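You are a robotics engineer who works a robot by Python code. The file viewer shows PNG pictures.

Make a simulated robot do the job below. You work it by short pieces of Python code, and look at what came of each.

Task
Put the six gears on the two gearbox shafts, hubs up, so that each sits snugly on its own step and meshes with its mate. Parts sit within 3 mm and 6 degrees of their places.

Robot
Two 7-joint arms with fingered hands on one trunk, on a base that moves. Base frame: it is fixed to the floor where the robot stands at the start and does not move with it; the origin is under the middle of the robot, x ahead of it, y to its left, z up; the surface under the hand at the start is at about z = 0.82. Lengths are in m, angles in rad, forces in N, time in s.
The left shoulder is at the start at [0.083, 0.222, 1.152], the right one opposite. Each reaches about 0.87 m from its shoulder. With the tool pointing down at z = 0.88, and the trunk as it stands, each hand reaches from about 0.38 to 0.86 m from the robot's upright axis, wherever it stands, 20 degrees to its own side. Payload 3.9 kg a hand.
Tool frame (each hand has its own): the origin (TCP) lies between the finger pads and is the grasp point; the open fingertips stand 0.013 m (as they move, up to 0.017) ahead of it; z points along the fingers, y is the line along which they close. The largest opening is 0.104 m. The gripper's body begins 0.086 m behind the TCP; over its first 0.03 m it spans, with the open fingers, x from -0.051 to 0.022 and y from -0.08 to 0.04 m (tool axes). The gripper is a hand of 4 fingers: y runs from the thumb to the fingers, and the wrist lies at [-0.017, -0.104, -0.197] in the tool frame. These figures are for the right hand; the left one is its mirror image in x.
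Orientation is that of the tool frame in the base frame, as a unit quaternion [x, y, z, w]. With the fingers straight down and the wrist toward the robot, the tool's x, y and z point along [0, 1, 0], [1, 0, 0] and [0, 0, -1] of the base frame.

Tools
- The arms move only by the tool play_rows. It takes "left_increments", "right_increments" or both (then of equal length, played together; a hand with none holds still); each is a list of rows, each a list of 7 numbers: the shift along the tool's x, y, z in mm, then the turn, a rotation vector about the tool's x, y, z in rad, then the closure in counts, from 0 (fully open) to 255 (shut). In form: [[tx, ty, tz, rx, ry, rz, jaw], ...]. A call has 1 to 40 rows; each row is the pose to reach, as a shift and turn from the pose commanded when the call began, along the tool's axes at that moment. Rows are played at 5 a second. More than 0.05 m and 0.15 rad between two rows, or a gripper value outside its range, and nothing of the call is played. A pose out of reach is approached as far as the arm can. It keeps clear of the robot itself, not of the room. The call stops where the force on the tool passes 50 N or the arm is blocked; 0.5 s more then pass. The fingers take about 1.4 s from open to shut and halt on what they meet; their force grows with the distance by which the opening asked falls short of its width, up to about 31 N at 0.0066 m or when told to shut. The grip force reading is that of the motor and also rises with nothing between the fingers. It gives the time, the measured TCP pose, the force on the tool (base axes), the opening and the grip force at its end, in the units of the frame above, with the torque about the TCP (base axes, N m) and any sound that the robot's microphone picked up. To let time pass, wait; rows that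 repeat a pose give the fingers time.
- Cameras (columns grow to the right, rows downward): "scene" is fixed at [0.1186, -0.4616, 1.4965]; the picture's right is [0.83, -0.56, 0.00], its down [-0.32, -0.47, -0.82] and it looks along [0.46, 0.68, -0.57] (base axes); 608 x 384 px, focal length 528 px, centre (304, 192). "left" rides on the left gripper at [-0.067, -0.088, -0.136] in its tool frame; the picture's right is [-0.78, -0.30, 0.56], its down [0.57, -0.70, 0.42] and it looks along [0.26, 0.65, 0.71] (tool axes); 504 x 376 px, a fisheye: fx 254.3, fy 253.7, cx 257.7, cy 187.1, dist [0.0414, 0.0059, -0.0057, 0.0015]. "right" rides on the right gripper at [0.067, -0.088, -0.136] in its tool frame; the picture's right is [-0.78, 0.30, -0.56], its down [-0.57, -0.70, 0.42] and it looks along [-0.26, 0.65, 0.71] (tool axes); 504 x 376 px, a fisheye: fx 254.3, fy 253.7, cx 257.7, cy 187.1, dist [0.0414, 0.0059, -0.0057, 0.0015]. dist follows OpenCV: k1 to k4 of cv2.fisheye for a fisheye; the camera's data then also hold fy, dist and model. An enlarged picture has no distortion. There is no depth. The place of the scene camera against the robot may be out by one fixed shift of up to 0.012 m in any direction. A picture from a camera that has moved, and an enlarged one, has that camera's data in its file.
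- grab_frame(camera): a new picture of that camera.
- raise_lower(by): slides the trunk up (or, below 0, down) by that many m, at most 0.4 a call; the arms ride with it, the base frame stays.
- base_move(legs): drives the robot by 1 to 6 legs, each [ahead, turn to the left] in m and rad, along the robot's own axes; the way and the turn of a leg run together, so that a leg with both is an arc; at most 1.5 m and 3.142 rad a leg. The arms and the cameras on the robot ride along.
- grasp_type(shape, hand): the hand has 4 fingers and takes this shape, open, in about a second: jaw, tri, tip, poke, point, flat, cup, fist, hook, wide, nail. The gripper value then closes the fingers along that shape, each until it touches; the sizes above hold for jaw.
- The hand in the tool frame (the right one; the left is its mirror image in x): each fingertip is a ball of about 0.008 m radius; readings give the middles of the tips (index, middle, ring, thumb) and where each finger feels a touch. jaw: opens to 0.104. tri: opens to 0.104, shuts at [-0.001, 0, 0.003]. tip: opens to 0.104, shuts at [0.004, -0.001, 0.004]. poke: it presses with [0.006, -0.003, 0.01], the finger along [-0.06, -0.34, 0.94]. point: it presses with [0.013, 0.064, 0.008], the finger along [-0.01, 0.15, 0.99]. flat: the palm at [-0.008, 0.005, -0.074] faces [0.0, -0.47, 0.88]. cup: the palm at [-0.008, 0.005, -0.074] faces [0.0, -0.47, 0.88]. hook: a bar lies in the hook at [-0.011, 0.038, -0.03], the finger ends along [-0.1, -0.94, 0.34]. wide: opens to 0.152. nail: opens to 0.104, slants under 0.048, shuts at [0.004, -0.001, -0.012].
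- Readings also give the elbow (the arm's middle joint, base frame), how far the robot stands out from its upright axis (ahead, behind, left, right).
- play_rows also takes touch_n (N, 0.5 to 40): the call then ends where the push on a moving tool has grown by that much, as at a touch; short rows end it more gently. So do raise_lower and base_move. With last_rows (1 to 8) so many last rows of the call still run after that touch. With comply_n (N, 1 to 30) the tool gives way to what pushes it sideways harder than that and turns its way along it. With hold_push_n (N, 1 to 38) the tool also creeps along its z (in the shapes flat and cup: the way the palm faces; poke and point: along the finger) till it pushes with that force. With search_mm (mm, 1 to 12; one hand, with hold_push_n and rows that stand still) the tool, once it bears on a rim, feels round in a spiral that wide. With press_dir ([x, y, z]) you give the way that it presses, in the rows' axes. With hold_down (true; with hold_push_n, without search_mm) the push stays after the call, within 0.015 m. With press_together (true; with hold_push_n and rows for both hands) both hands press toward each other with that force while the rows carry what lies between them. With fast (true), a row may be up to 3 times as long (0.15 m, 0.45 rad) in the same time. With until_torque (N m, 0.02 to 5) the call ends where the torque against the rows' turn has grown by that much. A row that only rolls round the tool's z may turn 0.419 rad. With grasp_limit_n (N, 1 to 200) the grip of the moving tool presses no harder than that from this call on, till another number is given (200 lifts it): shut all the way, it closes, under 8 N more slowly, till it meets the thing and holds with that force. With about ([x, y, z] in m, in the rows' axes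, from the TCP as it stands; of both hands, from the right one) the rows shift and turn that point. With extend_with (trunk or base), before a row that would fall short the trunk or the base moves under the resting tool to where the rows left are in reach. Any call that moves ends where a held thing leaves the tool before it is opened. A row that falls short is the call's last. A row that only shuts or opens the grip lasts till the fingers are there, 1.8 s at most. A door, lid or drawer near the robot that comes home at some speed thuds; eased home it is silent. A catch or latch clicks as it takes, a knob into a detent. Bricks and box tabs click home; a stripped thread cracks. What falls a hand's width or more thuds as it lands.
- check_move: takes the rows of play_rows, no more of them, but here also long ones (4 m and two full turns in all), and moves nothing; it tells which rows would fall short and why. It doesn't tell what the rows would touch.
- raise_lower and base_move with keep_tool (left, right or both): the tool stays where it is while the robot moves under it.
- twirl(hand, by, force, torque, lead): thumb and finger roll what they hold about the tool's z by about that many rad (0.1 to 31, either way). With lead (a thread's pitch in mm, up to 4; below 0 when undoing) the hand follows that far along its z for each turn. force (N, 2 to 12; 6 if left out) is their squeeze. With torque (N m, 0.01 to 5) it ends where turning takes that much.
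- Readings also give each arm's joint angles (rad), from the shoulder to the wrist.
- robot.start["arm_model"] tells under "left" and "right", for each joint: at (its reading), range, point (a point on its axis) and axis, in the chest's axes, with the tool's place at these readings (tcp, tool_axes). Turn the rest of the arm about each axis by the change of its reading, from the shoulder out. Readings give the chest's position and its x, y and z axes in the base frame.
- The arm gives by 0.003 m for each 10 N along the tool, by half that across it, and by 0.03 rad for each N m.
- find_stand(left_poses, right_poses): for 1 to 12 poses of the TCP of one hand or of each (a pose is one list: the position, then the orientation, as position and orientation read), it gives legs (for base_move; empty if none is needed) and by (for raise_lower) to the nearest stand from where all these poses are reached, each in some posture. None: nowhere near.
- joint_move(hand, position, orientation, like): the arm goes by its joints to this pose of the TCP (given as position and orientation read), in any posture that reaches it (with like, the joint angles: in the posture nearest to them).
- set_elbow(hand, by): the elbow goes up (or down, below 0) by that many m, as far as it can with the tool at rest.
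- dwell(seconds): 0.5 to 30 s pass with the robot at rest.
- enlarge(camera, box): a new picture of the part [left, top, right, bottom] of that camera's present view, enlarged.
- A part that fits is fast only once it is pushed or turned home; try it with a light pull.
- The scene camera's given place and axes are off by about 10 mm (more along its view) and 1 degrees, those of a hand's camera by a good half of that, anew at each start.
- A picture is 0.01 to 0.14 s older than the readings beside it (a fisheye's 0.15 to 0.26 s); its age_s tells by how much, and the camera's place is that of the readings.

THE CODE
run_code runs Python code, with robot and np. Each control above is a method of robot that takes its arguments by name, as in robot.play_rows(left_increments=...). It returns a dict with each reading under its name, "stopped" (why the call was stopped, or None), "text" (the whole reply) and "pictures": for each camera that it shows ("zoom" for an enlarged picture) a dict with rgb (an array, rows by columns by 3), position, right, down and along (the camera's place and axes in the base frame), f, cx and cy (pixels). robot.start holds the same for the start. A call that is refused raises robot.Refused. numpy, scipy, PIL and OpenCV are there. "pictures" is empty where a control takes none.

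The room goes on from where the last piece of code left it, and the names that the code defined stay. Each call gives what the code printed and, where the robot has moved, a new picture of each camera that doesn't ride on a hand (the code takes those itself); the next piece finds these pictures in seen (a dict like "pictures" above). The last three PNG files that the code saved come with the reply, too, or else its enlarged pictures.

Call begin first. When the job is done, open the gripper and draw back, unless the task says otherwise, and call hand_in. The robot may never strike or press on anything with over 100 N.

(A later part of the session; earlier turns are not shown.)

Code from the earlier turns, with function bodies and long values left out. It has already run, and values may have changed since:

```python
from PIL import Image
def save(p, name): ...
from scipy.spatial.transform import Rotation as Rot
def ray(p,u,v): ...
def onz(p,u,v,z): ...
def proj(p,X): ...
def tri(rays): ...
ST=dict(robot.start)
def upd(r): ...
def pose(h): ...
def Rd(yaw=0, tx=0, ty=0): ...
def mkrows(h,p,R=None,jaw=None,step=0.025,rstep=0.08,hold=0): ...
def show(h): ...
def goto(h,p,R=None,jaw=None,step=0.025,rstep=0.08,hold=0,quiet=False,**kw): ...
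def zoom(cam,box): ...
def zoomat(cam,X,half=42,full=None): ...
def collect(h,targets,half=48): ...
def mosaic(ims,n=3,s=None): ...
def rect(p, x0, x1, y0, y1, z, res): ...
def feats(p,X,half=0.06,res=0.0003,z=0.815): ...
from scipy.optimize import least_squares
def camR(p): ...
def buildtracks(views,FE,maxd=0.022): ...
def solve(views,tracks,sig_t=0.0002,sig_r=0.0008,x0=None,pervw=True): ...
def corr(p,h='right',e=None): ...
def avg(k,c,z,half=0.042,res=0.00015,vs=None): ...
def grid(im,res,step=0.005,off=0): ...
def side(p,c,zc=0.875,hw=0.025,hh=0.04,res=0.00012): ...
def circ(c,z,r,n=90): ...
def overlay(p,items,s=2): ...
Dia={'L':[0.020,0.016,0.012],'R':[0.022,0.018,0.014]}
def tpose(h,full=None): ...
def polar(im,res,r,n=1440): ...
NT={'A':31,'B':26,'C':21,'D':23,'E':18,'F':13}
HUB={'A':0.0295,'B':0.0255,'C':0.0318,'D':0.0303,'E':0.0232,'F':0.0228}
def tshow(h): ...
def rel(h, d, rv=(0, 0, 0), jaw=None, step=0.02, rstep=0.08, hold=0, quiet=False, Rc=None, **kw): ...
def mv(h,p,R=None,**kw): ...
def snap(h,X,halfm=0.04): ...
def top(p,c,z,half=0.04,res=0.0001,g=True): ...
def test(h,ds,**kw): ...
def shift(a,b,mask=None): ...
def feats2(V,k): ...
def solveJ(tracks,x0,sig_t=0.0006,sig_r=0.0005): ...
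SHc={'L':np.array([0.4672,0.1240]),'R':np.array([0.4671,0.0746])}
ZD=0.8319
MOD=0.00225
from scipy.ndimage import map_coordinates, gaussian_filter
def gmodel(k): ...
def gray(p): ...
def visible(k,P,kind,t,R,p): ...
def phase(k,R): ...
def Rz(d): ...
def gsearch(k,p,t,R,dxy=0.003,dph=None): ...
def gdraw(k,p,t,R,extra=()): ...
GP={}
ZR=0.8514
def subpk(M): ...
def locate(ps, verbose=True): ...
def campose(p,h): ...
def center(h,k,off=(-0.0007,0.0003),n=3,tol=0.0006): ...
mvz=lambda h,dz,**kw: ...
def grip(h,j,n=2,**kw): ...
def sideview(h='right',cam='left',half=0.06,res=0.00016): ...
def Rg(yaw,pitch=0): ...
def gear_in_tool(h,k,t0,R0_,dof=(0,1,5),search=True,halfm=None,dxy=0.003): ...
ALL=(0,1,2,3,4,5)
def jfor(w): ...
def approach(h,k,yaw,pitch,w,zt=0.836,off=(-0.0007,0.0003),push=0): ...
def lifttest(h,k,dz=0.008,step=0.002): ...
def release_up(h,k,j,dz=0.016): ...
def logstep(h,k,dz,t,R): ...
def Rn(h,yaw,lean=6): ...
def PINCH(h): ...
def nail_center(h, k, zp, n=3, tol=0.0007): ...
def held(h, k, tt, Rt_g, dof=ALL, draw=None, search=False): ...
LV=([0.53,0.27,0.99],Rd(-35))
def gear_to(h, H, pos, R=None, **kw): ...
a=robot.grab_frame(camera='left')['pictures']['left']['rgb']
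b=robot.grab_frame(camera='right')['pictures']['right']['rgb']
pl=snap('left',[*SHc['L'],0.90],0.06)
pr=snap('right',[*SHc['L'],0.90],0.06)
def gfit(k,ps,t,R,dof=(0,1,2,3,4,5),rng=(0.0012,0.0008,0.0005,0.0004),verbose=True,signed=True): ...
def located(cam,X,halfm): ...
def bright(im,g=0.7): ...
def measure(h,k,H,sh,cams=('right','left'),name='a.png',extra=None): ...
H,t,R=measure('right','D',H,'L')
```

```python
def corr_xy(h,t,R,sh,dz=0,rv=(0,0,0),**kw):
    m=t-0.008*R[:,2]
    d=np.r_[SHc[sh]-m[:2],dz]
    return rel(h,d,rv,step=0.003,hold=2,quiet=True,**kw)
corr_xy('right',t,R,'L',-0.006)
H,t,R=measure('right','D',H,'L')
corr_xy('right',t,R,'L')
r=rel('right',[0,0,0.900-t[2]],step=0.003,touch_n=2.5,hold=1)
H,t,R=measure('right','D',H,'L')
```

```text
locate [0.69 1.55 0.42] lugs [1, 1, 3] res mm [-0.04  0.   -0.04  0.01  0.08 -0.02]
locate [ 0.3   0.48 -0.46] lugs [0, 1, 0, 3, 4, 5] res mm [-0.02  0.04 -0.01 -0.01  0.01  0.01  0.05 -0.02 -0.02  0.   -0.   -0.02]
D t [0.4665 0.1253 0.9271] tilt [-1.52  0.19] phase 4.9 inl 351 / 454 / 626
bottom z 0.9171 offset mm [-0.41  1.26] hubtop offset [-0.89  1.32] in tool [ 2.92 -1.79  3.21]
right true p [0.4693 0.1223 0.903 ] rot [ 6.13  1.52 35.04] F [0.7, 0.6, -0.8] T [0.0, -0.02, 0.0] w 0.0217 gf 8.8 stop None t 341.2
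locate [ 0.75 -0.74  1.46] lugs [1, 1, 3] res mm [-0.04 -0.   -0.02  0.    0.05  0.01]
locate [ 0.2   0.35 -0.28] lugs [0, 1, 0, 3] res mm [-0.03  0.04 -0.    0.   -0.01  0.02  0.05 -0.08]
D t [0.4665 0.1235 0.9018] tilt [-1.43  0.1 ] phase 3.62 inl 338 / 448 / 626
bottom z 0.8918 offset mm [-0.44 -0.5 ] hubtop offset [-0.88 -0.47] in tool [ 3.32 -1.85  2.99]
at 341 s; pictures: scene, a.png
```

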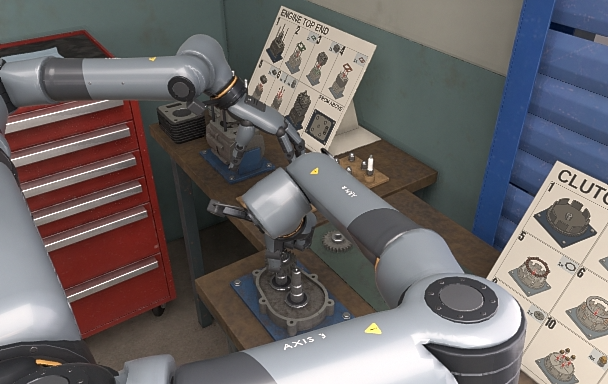

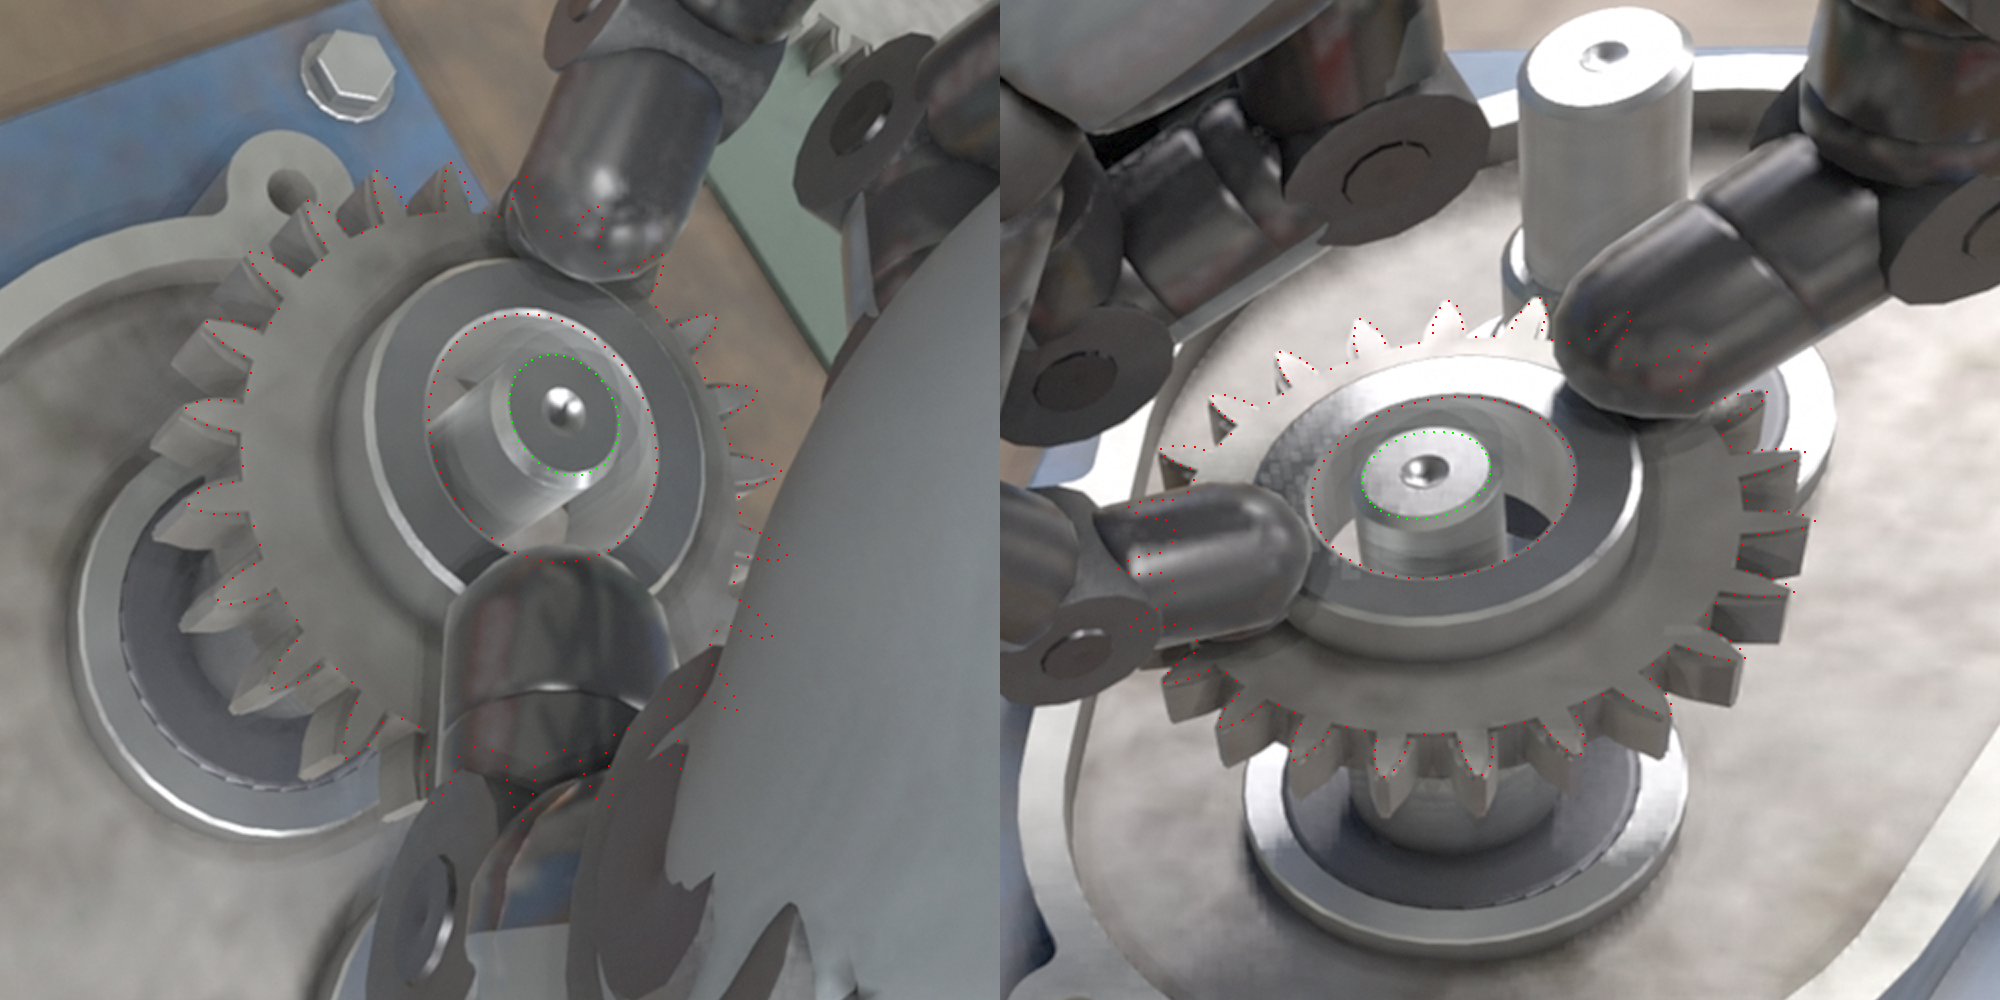

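```python
def lev(R,g=1.0): return g*np.cross(R[:,2],[0,0,1.])
corr_xy('right',t,R,'L',rv=lev(R,0.8))
r=rel('right',[0,0,0.880-t[2]],step=0.003,touch_n=2.5,hold=1); print(r.get('right_touch'))
H,t,R=measure('right','D',H,'L')
save(snap('left',[0.467,0.11,0.90],0.07),'b.png')
```

```text
right true p [0.4711 0.1218 0.8809] rot [ 6.66  2.65 34.89] F [-0.5, -0.1, -1.6] T [0.0, -0.02, 0.0] w 0.0217 gf 8.9 stop None t 343.9
[[0.0041, 0.0131, -0.0037], None, None, [0.001, -0.0172, -0.0044]]
locate [-0.09  0.03  2.32] lugs [0, 1, 0, 1, 3] res mm [-0.06  0.01  0.04 -0.02 -0.    0.04  0.03 -0.03 -0.01 -0.01]
locate [ 0.17  0.18 -0.17] lugs [0, 1, 0, 3] res mm [-0.04  0.05  0.01 -0.01 -0.02  0.04  0.05 -0.1 ]
D t [0.4675 0.1239 0.8802] tilt [-0.18 -0.1 ] phase 3.46 inl 357 / 447 / 626
bottom z 0.8702 offset mm [ 0.31 -0.11] hubtop offset [ 0.25 -0.15] in tool [ 3.29 -1.66  3.54]
at 344 s; pictures: scene, a.png, b.png
```

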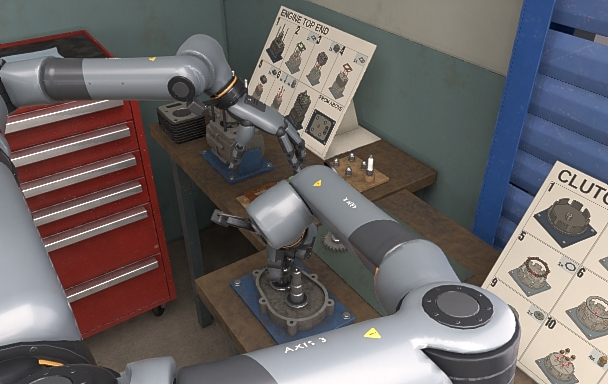

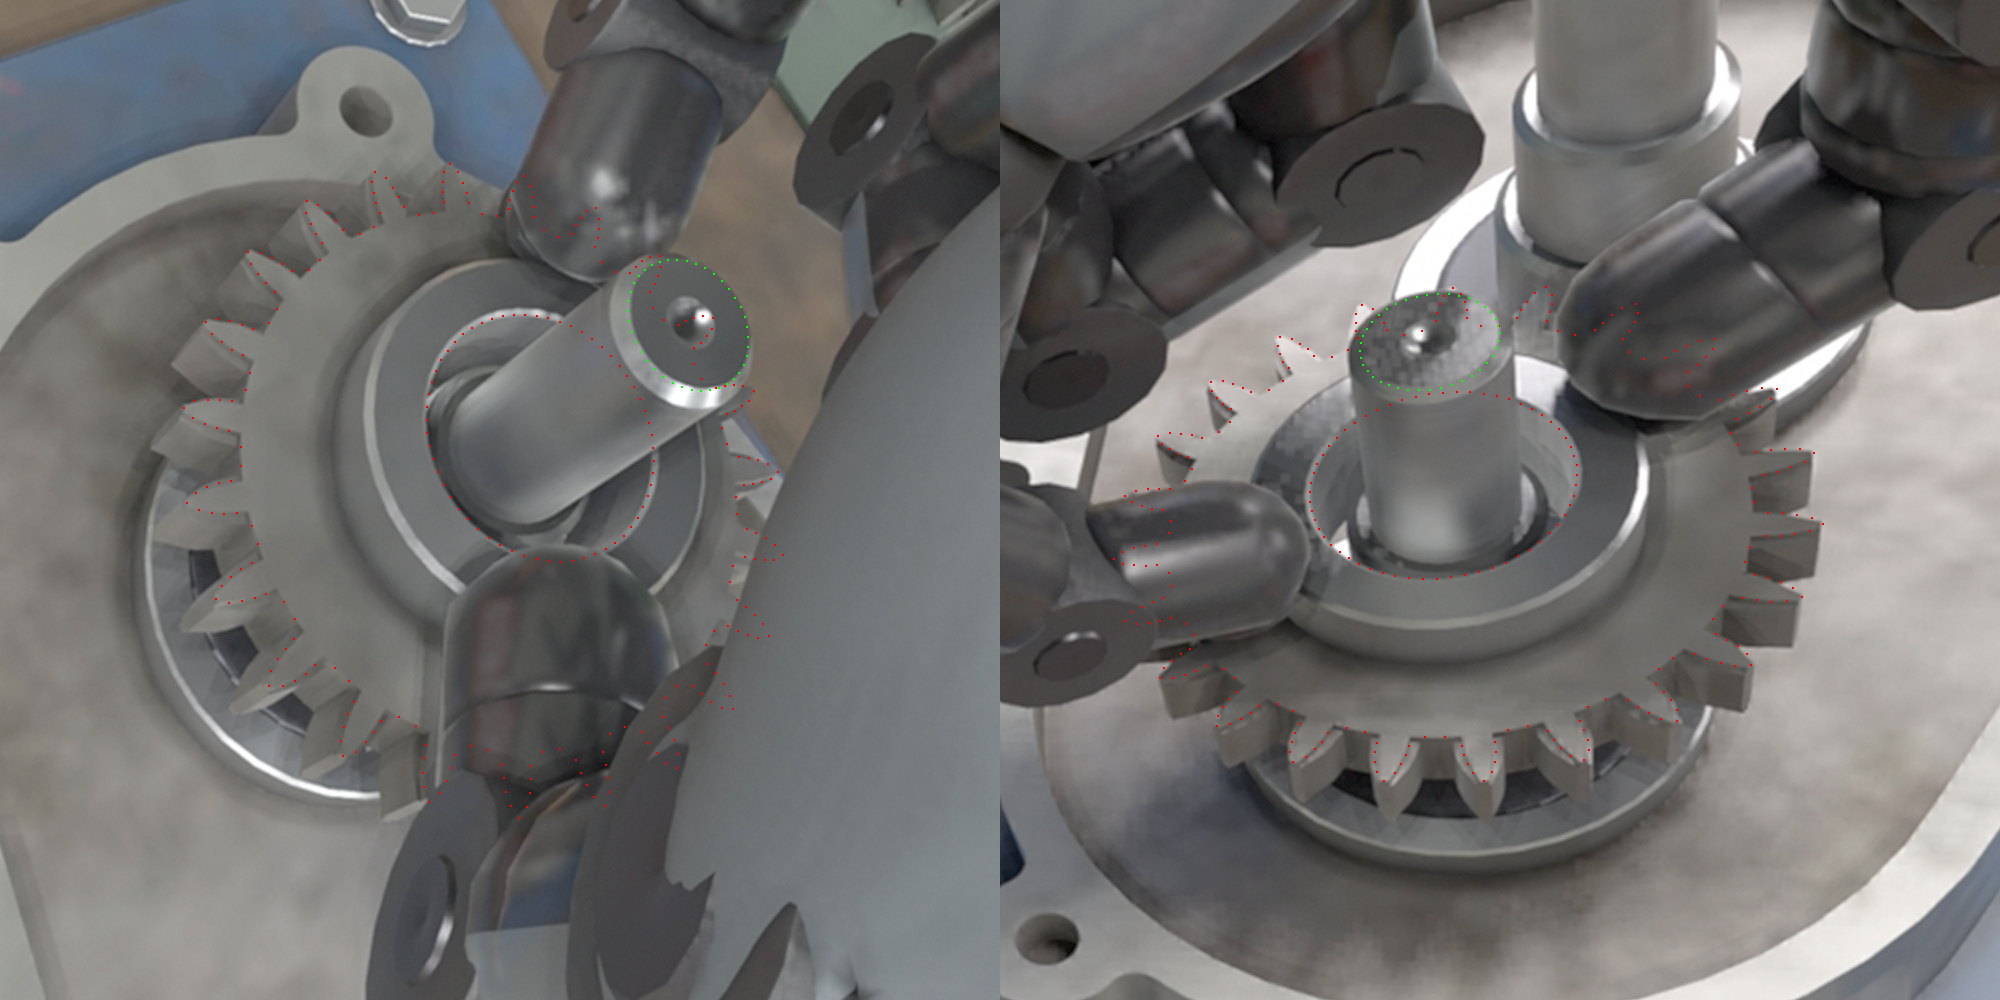

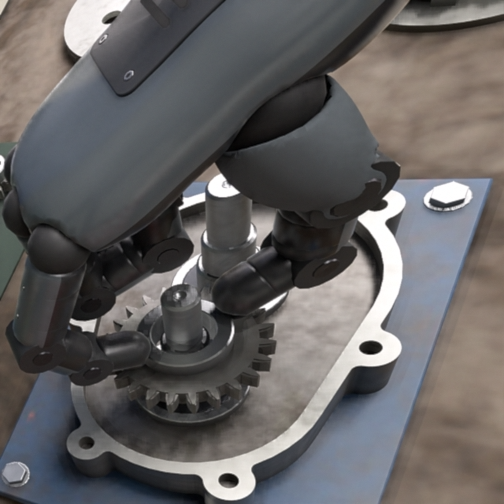

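```python
r=rel('right',[0,0,-0.024],step=0.0015,touch_n=3); print(r.get('right_touch'))
H,t,R=measure('right','D',H,'L')
```

```text
right true p [0.471  0.1226 0.8617] rot [ 6.62  2.62 34.88] F [0.0, 0.0, -1.2] T [0.01, -0.01, -0.03] w 0.0221 gf 8.8 stop stopped in row 15 (right hand): the force on the tool changed by as much as was asked; the commanded pose now lies on the row's line, as far along as the tool got t 347.5
[[0.0042, 0.014, -0.0036], None, None, [0.0006, -0.0164, -0.0038]]
locate [-0.02 -0.52  0.43] lugs [1, 1, 3, 4] res mm [ 0.04  0.01  0.08  0.02 -0.03 -0.02 -0.09 -0.  ]
locate [ 0.25  0.32 -0.43] lugs [1, 3] res mm [-0.02  0.02  0.02 -0.03]
D t [0.4675 0.1241 0.859 ] tilt [0.13 0.41] phase 3.06 inl 347 / 423 / 626
bottom z 0.8490 offset mm [0.31 0.03] hubtop offset [0.35 0.16] in tool [ 3.22 -1.63  3.62]
at 348 s; pictures: scene, a.png
```

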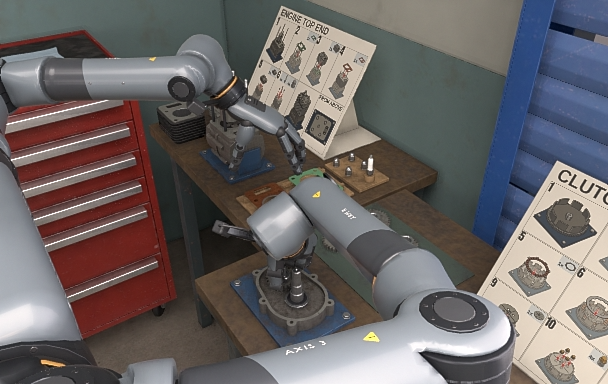

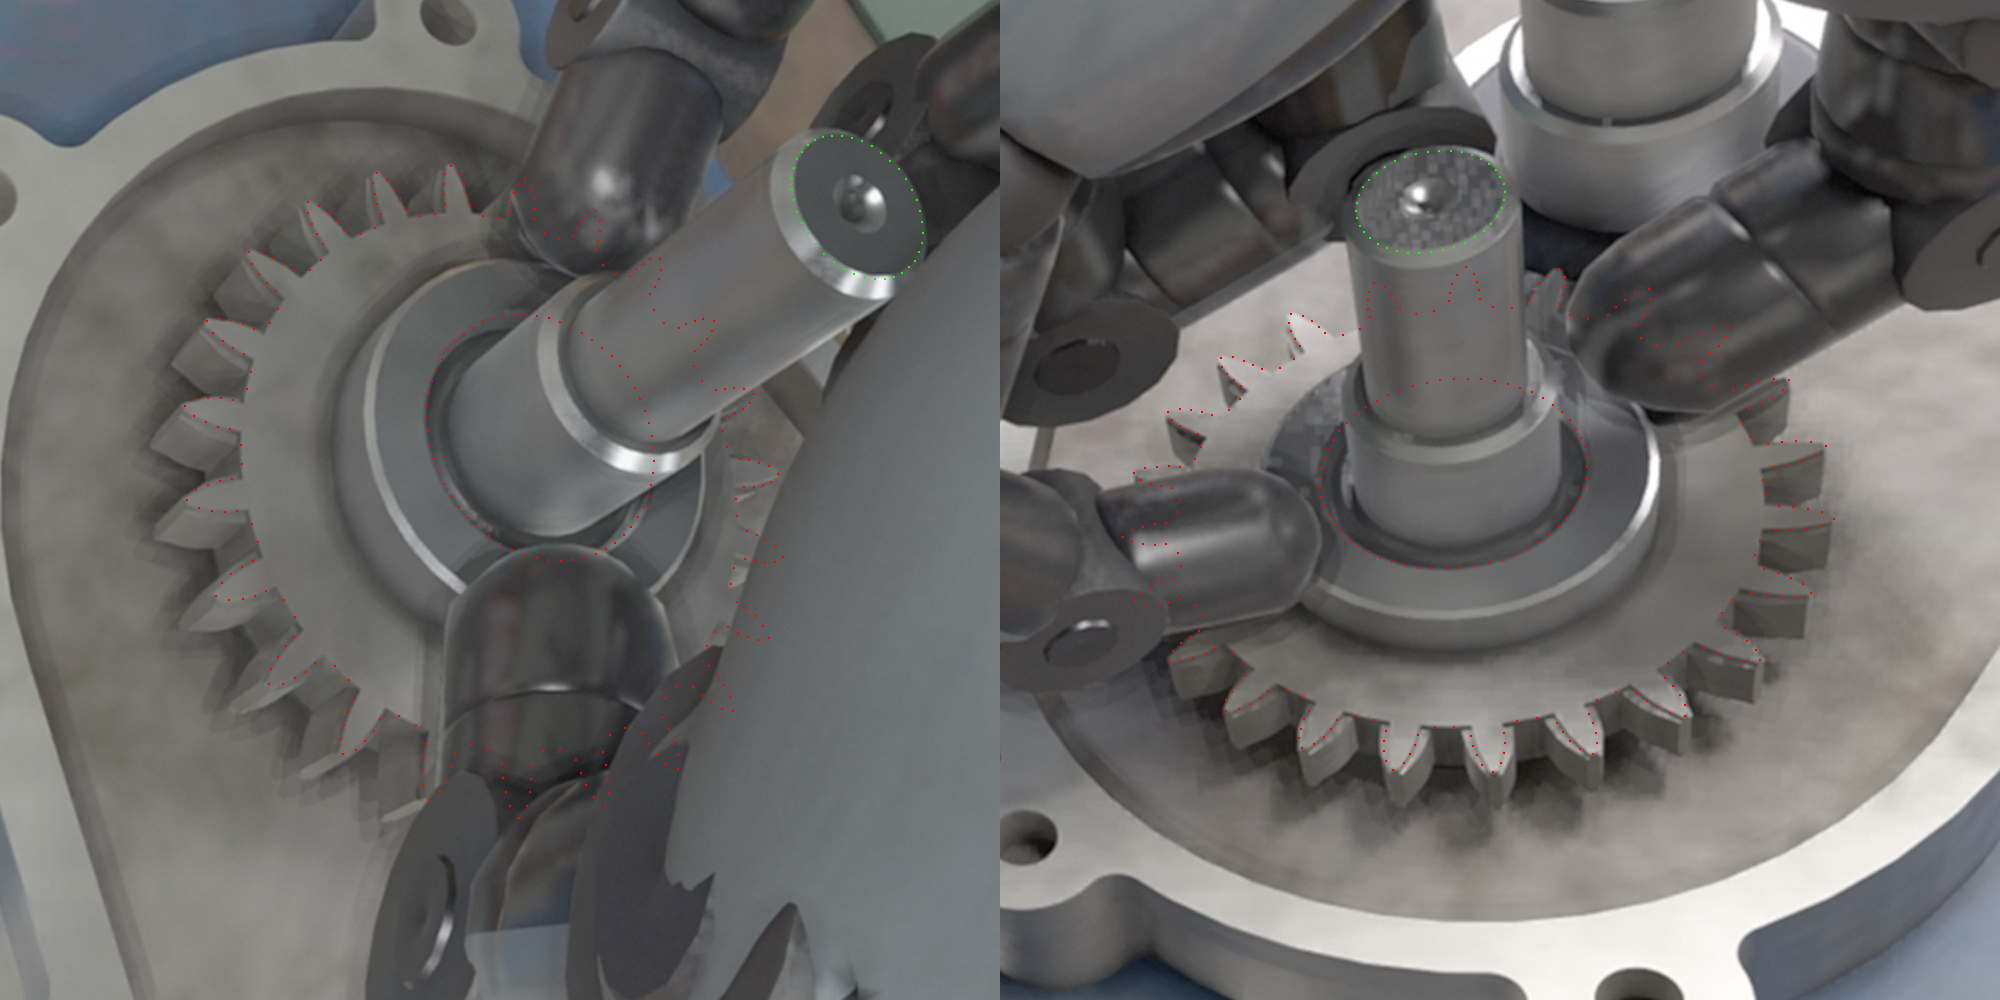

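```python
grip('right',160,n=3)
r=rel('right',[0,0,0.07],step=0.005,touch_n=4,hold=1)
PL={}
def seated(k,sh,z,R,cams=('right','left'),name='a.png',search=False):
    t=np.r_[SHc[sh],z+0.010]; ps=[located(c,t,max(0.034,MOD*NT[k]/2+0.014))[0] for c in cams]
    if search: t,R=gsearch(k,ps[0],t,R,0.0004)
    t,R,_=gfit(k,ps,t,R,signed=False,rng=(0.001,0.0007,0.0005,0.0004)); PL[k]=(t,R)
    print('offset',((t[:2]-SHc[sh])*1000).round(2),'bottom',round(t[2]-0.01,4))
    if name: Image.fromarray(np.hstack([bright(gdraw(k,p,t,R))[4:-4,4:-4] for p in ps])).save(name)
seated('D','L',0.849,R)
```

```text
w 0.0401 gf 0.2 tips [[0.0097, 0.0277, -0.0121], [-0.0117, -0.0047, -0.0458], [-0.0296, -0.0081, -0.0536], [-0.0002, -0.0286, -0.0131]] touch None F [0.1, 0.0, 0.0] None
right true p [0.4693 0.1235 0.9317] rot [ 6.54  2.63 34.92] F [0.2, 0.0, 0.1] T [0.08, 0.04, -0.02] w 0.0399 gf 0.0 stop None t 352.5
locate [ 1.24 -0.95  0.19] lugs [0, 1, 1, 3] res mm [-0.02  0.02 -0.01  0.01 -0.01 -0.    0.03 -0.02]
locate [ 0.08  0.28 -0.45] lugs [0, 1, 0, 3, 5] res mm [-0.03  0.04 -0.02  0.01 -0.01  0.    0.05 -0.02  0.01 -0.03]
D t [0.4671 0.1244 0.859 ] tilt [0.19 0.  ] phase 3.23 inl 437 / 505 / 626
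offset [-0.13  0.44] bottom 0.849
at 352 s; pictures: scene, a.png
```

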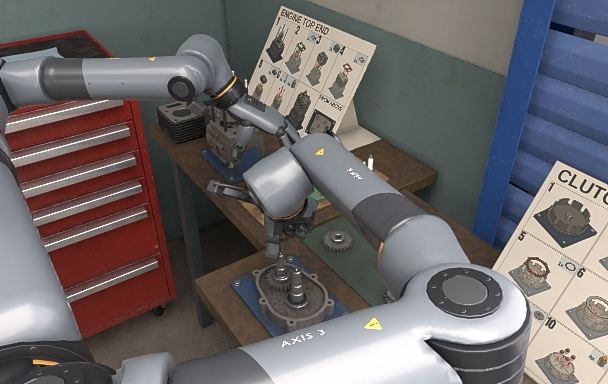

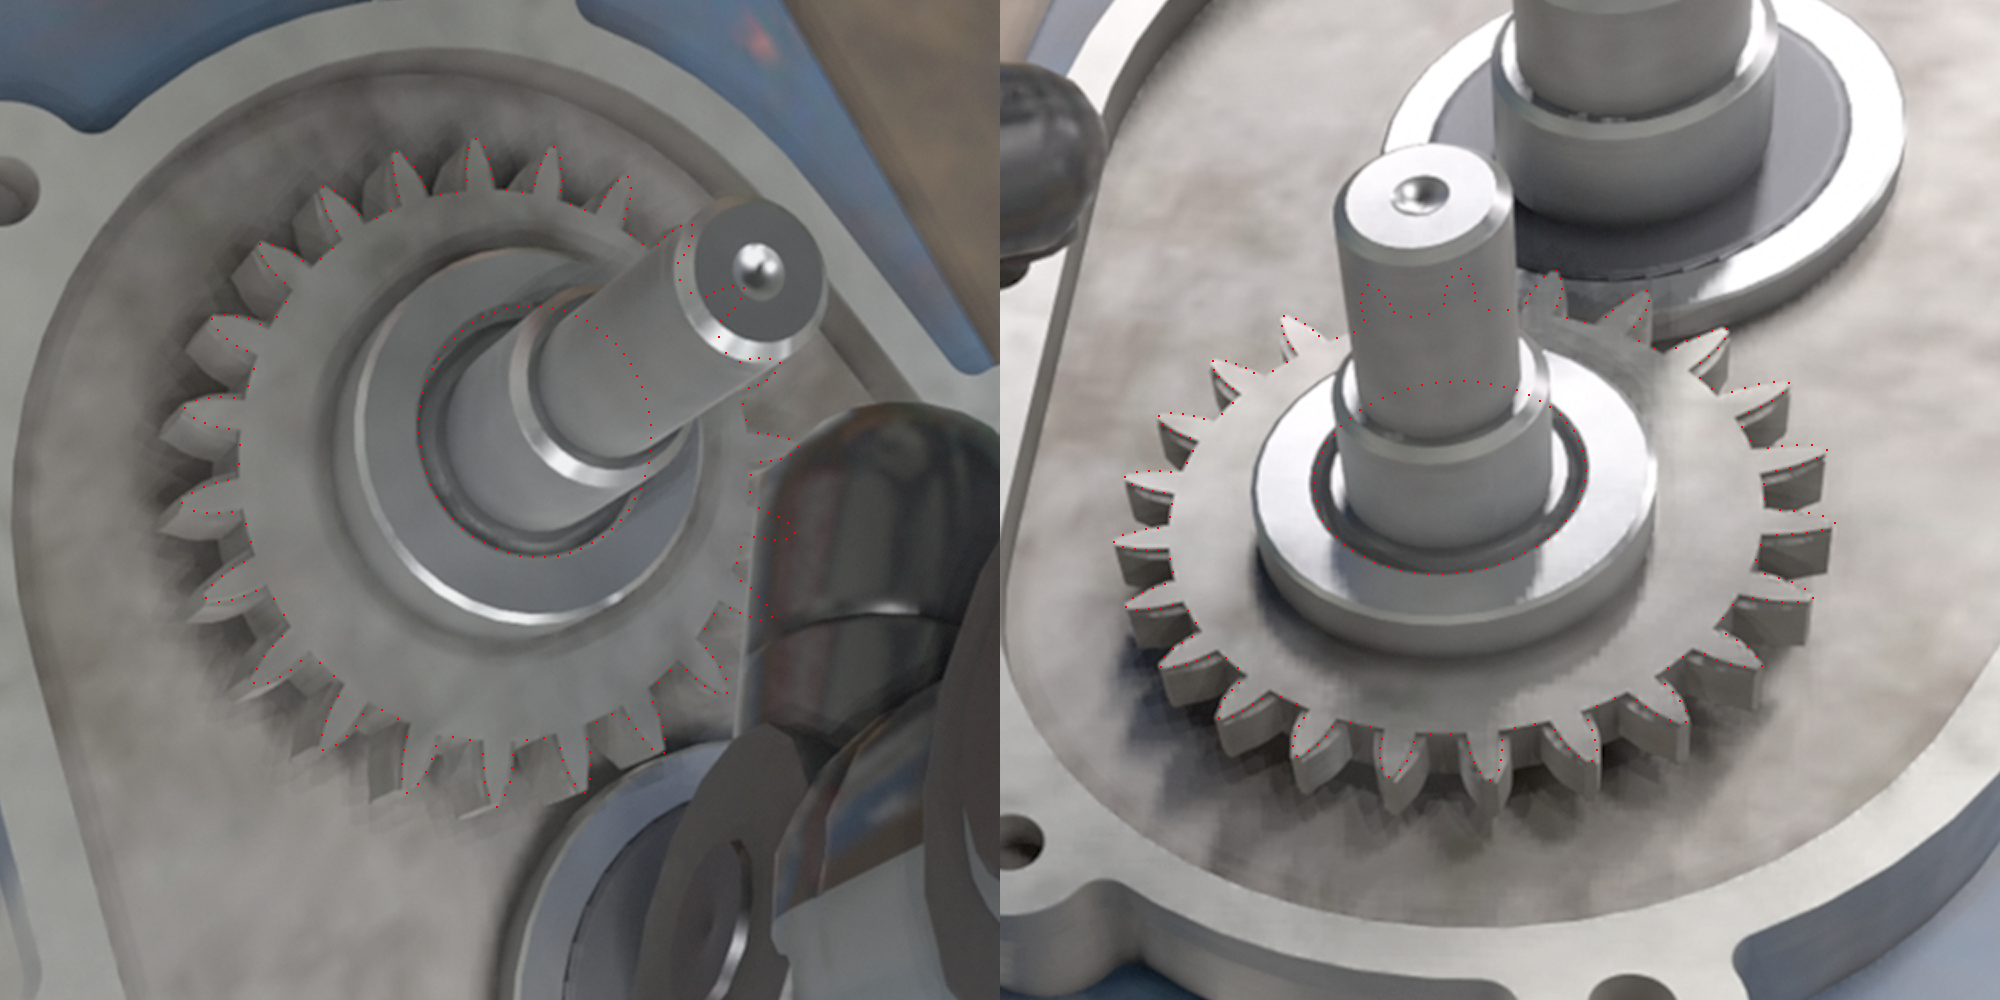

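```python
def jnail(w): return int(round(np.interp(w,[0.0245,0.0359,0.0406,0.0528],[195,165,155,130])))
def over(h,k,yaw,lean=6):
    c=GP[k][0]; R=Rn(h,yaw,lean); j=jnail(HUB[k]+0.010)
    mv(h,np.r_[c[:2],0.90]-R@PINCH(h),R,jaw=j,step=0.02)
    mv(h,np.r_[c[:2],0.858]-R@PINCH(h),R,step=0.01,hold=2)
    nail_center(h,k,0.847,n=3)
def pick(h,k,force=9,zp=0.8362):
    nail_center(h,k,zp,n=3)
    grip(h,255,n=8,grasp_limit_n=force)
    p,t,R,pt,Rt=gear_in_tool(h,k,*GP[k],dof=(0,1,5),dxy=0.003); GP[k]=(t,R)
    r=rel(h,[0,0,0.010],step=0.001,hold=4); print(r[h+'_fingertips'],r.get(h+'_touch'),r.get(h+'_mean force'))
    p2,t2,R2,pt,Rt=gear_in_tool(h,k,t+[0,0,0.007],R,dof=ALL,dxy=0.003)
    Image.fromarray(np.hstack([gdraw(k,p,t,R),gdraw(k,p2,t2,R2)])[:,:2000]).save('a.png')
    return Rt.T@(t2-pt),Rt.T@R2
mv('right',[0.60,0.07,0.94],Rn('right',25))
over('right','C',25)
H=pick('right','C')
```

```text
right true p [0.6018 0.0709 0.9388] rot [ 6.03  1.42 25.06] F [0.4, 0.1, 0.7] T [0.01, 0.0, 0.01] w 0.0399 gf 0.1 stop None t 355.1
right true p [0.7306 0.0853 0.8947] rot [ 5.72  1.53 25.12] F [-0.5, 0.0, 0.8] T [0.0, 0.0, 0.0] w 0.0421 gf 0.1 stop None t 357.2
right true p [0.7317 0.0847 0.8854] rot [ 5.76  1.37 24.68] F [0.5, -0.1, -0.8] T [0.04, 0.01, 0.01] w 0.0421 gf 0.1 stop None t 357.9
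C t [0.7324 0.0917 0.8319] tilt [0. 0.] phase -2.45 inl 146 / 209 / 291
  in tool mm [ 0.6   3.74 53.87] axis in tool deg [ 5.87 -0.11] tcp [0.7317 0.0847 0.8854]
   pinch [0.7289 0.0879 0.8905] d [  3.5   3.8 -43.5]
C t [0.7321 0.0928 0.8319] tilt [0. 0.] phase -2.51 inl 133 / 194 / 291
  in tool mm [ 1.78  2.91 39.26] axis in tool deg [5.73 0.53] tcp [0.7315 0.0863 0.8708]
   pinch [0.7287 0.0896 0.8758] d [  3.5   3.3 -28.8]
C t [0.7322 0.0905 0.8319] tilt [0. 0.] phase -3.07 inl 110 / 155 / 291
  in tool mm [ 2.73  1.85 28.87] axis in tool deg [5.74 0.46] tcp [0.7325 0.0845 0.8603]
   pinch [0.7297 0.0878 0.8654] d [  2.4   2.7 -18.4]
C t [0.7327 0.0907 0.8319] tilt [0. 0.] phase -2.44 inl 162 / 215 / 291
  in tool mm [ 2.88  2.39 17.35] axis in tool deg [5.42 0.67] tcp [0.7321 0.0856 0.8489]
   pinch [0.7293 0.0889 0.8539] d [  3.4   1.9 -17.7]
C t [0.7323 0.092  0.8319] tilt [0. 0.] phase -2.61 inl 131 / 192 / 291
  in tool mm [ 3.91  1.99 11.5 ] axis in tool deg [5.18 0.78] tcp [0.7323 0.0866 0.843 ]
   pinch [0.7295 0.09   0.848 ] d [  2.8   2.1 -11.8]
C t [0.7319 0.0915 0.8319] tilt [0. 0.] phase -2.88 inl 100 / 147 / 291
  in tool mm [3.69 0.92 2.14] axis in tool deg [5.24 0.7 ] tcp [0.7326 0.0875 0.8337]
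   pinch [0.7298 0.0909 0.8387] d [ 2.1  0.6 -2.5]
w 0.0271 gf 8.7 tips [[0.009, 0.0211, -0.0122], [-0.011, -0.0018, -0.0575], [-0.0302, -0.004, -0.0639], [0.0011, -0.0205, -0.013]] touch [[0.0041, 0.017, -0.0042], None, None, [0.0012, -0.0159, -0.0063]] F [1.5, 0.2, 0.8] None
C t [0.7321 0.0906 0.8319] tilt [0. 0.] phase -2.34 inl 128 / 174 / 291
  in tool mm [2.32 0.4  1.28] axis in tool deg [5.18 1.16] tcp [0.7327 0.0882 0.833 ]
right true p [0.7337 0.0878 0.843 ] rot [ 5.29 -0.06 22.83] F [-0.2, -0.2, -1.5] T [0.01, 0.02, 0.0] w 0.0269 gf 9.1 stop None t 369.5
[[0.009, 0.0211, -0.0122], [-0.011, -0.0018, -0.0575], [-0.0302, -0.004, -0.0639], [-0.0001, -0.0212, -0.0127]] [[0.0043, 0.0172, -0.0054], None, None, [0.0005, -0.0147, -0.0062]] [0.36, -0.02, -1.03]
C t [0.7338 0.0902 0.8407] tilt [-0.16 -0.5 ] phase -2.07 inl 154 / 172 / 291
  in tool mm [1.93 0.97 2.56] axis in tool deg [4.73 0.76] tcp [0.7337 0.0878 0.843 ]
at 370 s; pictures: scene, a.png
```

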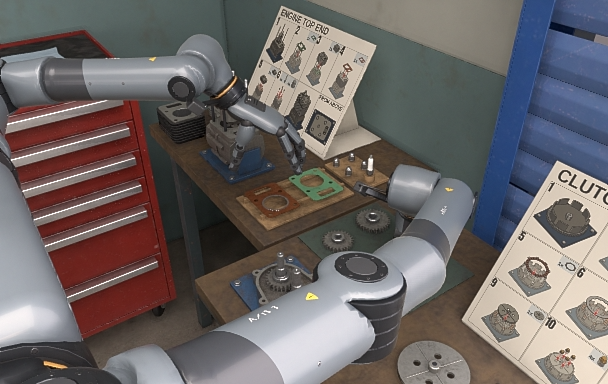

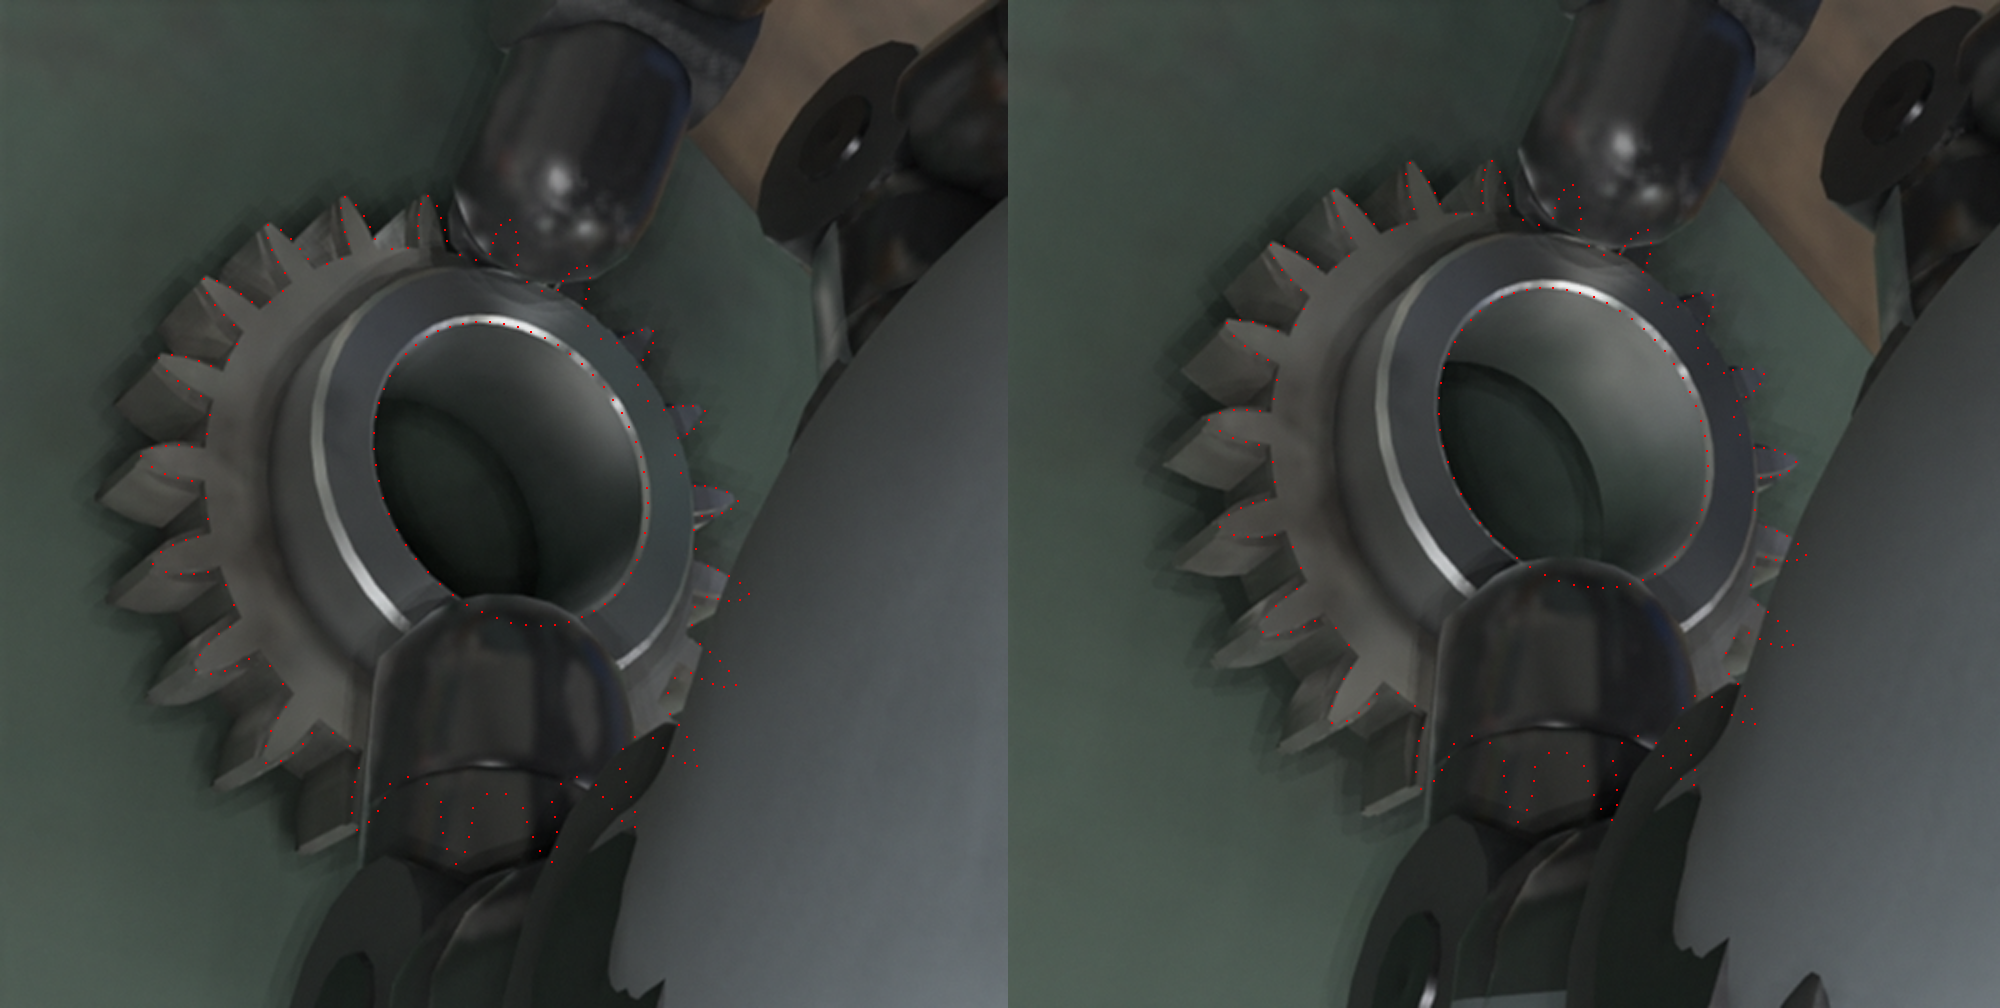

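```python
print(ST['right_joint angles'])
pt,Rt=tpose('right')
gear_to('right',H,[0.70,0.087,0.848],step=0.006)
gear_to('right',H,[0.635,0.080,0.842],step=0.01,hold=2)
H=held('right','C',*H)
pt,Rt=tpose('right'); t=pt+Rt@H[0]; R=Rt@H[1]
r=rel('right',[0,0,-0.016],step=0.001,touch_n=2.5)
grip('right',jnail(0.042),n=3)
rel('right',[0,0,0.018],step=0.005,hold=2,quiet=True)
p,t,R,pt,Rt=gear_in_tool('right','C',[*t[:2],ZD],Rz(phase('C',R)),dxy=0.003); GP['C']=(t,R)
def over(h,k,yaw,lean=6):
    c=GP[k][0]; R=Rn(h,yaw,lean); j=jnail(HUB[k]+0.010)
    if np.linalg.norm(tpose(h)[0][:2]-c[:2])>0.02: mv(h,np.r_[c[:2],0.90]-R@PINCH(h),R,jaw=j,step=0.02)
    mv(h,np.r_[c[:2],0.858]-R@PINCH(h),R,jaw=j,step=0.01,hold=2)
    nail_center(h,k,0.847,n=3)
over('right','C',22,9)
H=pick('right','C')
```

```text
[1.403, 0.209, -1.379, 0.468, -1.571, 0.689, -2.995]
right true p [0.7013 0.0855 0.8496] rot [ 5.39 -0.17 22.82] F [0.0, -0.1, -1.6] T [0.02, -0.06, 0.01] w 0.0269 gf 9.3 stop None t 371.1
right true p [0.6332 0.0763 0.845 ] rot [ 5.31 -0.18 22.81] F [-0.2, -0.2, -1.1] T [-0.01, 0.01, 0.03] w 0.0269 gf 9.4 stop None t 373.0
C t [0.633  0.0786 0.8431] tilt [-0.51 -0.32] phase -2.23 inl 139 / 165 / 291
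  in tool mm [2.05 0.68 2.08] axis in tool deg [5.03 0.62] tcp [0.6332 0.0763 0.845 ]
right true p [0.6355 0.0775 0.8326] rot [ 5.3  -0.19 22.84] F [0.7, -0.1, -0.3] T [0.0, -0.01, 0.0] w 0.0259 gf 9.0 stop stopped in row 13 (right hand): the force on the tool changed by as much as was asked; the commanded pose now lies on the row's line, as far along as the tool got t 376.2
w 0.041 gf 0.0 tips [[0.0103, 0.0281, -0.0112], [-0.0108, -0.004, -0.046], [-0.03, -0.0072, -0.0544], [-0.0001, -0.0293, -0.0123]] touch None F [-1.0, -0.5, 0.3] None
C t [0.6347 0.0798 0.8319] tilt [0. 0.] phase -3.37 inl 163 / 227 / 291
  in tool mm [ 0.46  0.32 20.09] axis in tool deg [5.13 1.19] tcp [0.6349 0.0774 0.8519]
right true p [0.6362 0.0762 0.8523] rot [ 9.01  1.7  22.27] F [-0.3, 0.7, -0.3] T [0.02, 0.0, 0.01] w 0.041 gf 0.0 stop None t 380.0
C t [0.6328 0.0796 0.8319] tilt [0. 0.] phase -3.43 inl 153 / 216 / 291
  in tool mm [ 1.12 -1.94 20.87] axis in tool deg [9.07 0.07] tcp [0.6362 0.0762 0.8523]
   pinch [0.6337 0.0793 0.8576] d [ -0.9   0.3 -10.6]
C t [0.6338 0.0782 0.8319] tilt [0. 0.] phase -3.51 inl 141 / 197 / 291
  in tool mm [ 1.83 -0.9   9.65] axis in tool deg [9.1  0.09] tcp [0.6359 0.0755 0.8411]
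   pinch [0.6333 0.0786 0.8464] d [ 0.5 -0.3  0.6]
C t [0.6338 0.0782 0.8319] tilt [0. 0.] phase -3.51 inl 136 / 197 / 291
  in tool mm [ 1.83 -0.9   9.65] axis in tool deg [9.1  0.09] tcp [0.6359 0.0755 0.8411]
   pinch [0.6333 0.0786 0.8464] d [  0.5  -0.3 -10.2]
C t [0.6344 0.079  0.8319] tilt [0. 0.] phase -3.39 inl 124 / 182 / 291
  in tool mm [ 3.71 -1.45  0.29] axis in tool deg [9.06 0.18] tcp [0.6371 0.0761 0.8316]
   pinch [0.6345 0.0792 0.8369] d [-0.2 -0.2 -0.7]
w 0.0241 gf 8.8 tips [[0.0091, 0.0179, -0.0108], [-0.0109, -0.0018, -0.058], [-0.0295, -0.0058, -0.0637], [0.0007, -0.0227, -0.0123]] touch [[0.0037, 0.0141, -0.0058], None, None, [0.0009, -0.0168, -0.0069]] F [-0.3, -1.1, 2.8] None
C t [0.6317 0.0796 0.8319] tilt [0. 0.] phase -0.42 inl 48 / 78 / 291
  in tool mm [ 3.92 -1.29  0.4 ] axis in tool deg [9.09 0.05] tcp [0.6344 0.0765 0.8317]
right true p [0.6372 0.0762 0.841 ] rot [ 8.98  1.7  22.22] F [-0.1, -0.6, -1.5] T [0.01, 0.01, 0.02] w 0.0236 gf 8.6 stop None t 387.6
[[0.0091, 0.0179, -0.0108], [-0.0105, -0.0017, -0.0574], [-0.0295, -0.0058, -0.0637], [0.0003, -0.0229, -0.0133]] [[0.0036, 0.0143, -0.0033], None, None, [0.0014, -0.0174, -0.005]] [-0.06, 0.13, -1.19]
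C t [0.635  0.0784 0.8375] tilt [-1.04 -0.42] phase -2.93 inl 167 / 187 / 291
  in tool mm [ 2.31 -1.23  3.91] axis in tool deg [ 9.05 -1.05] tcp [0.6372 0.0762 0.841 ]
at 388 s; pictures: scene, a.png
```

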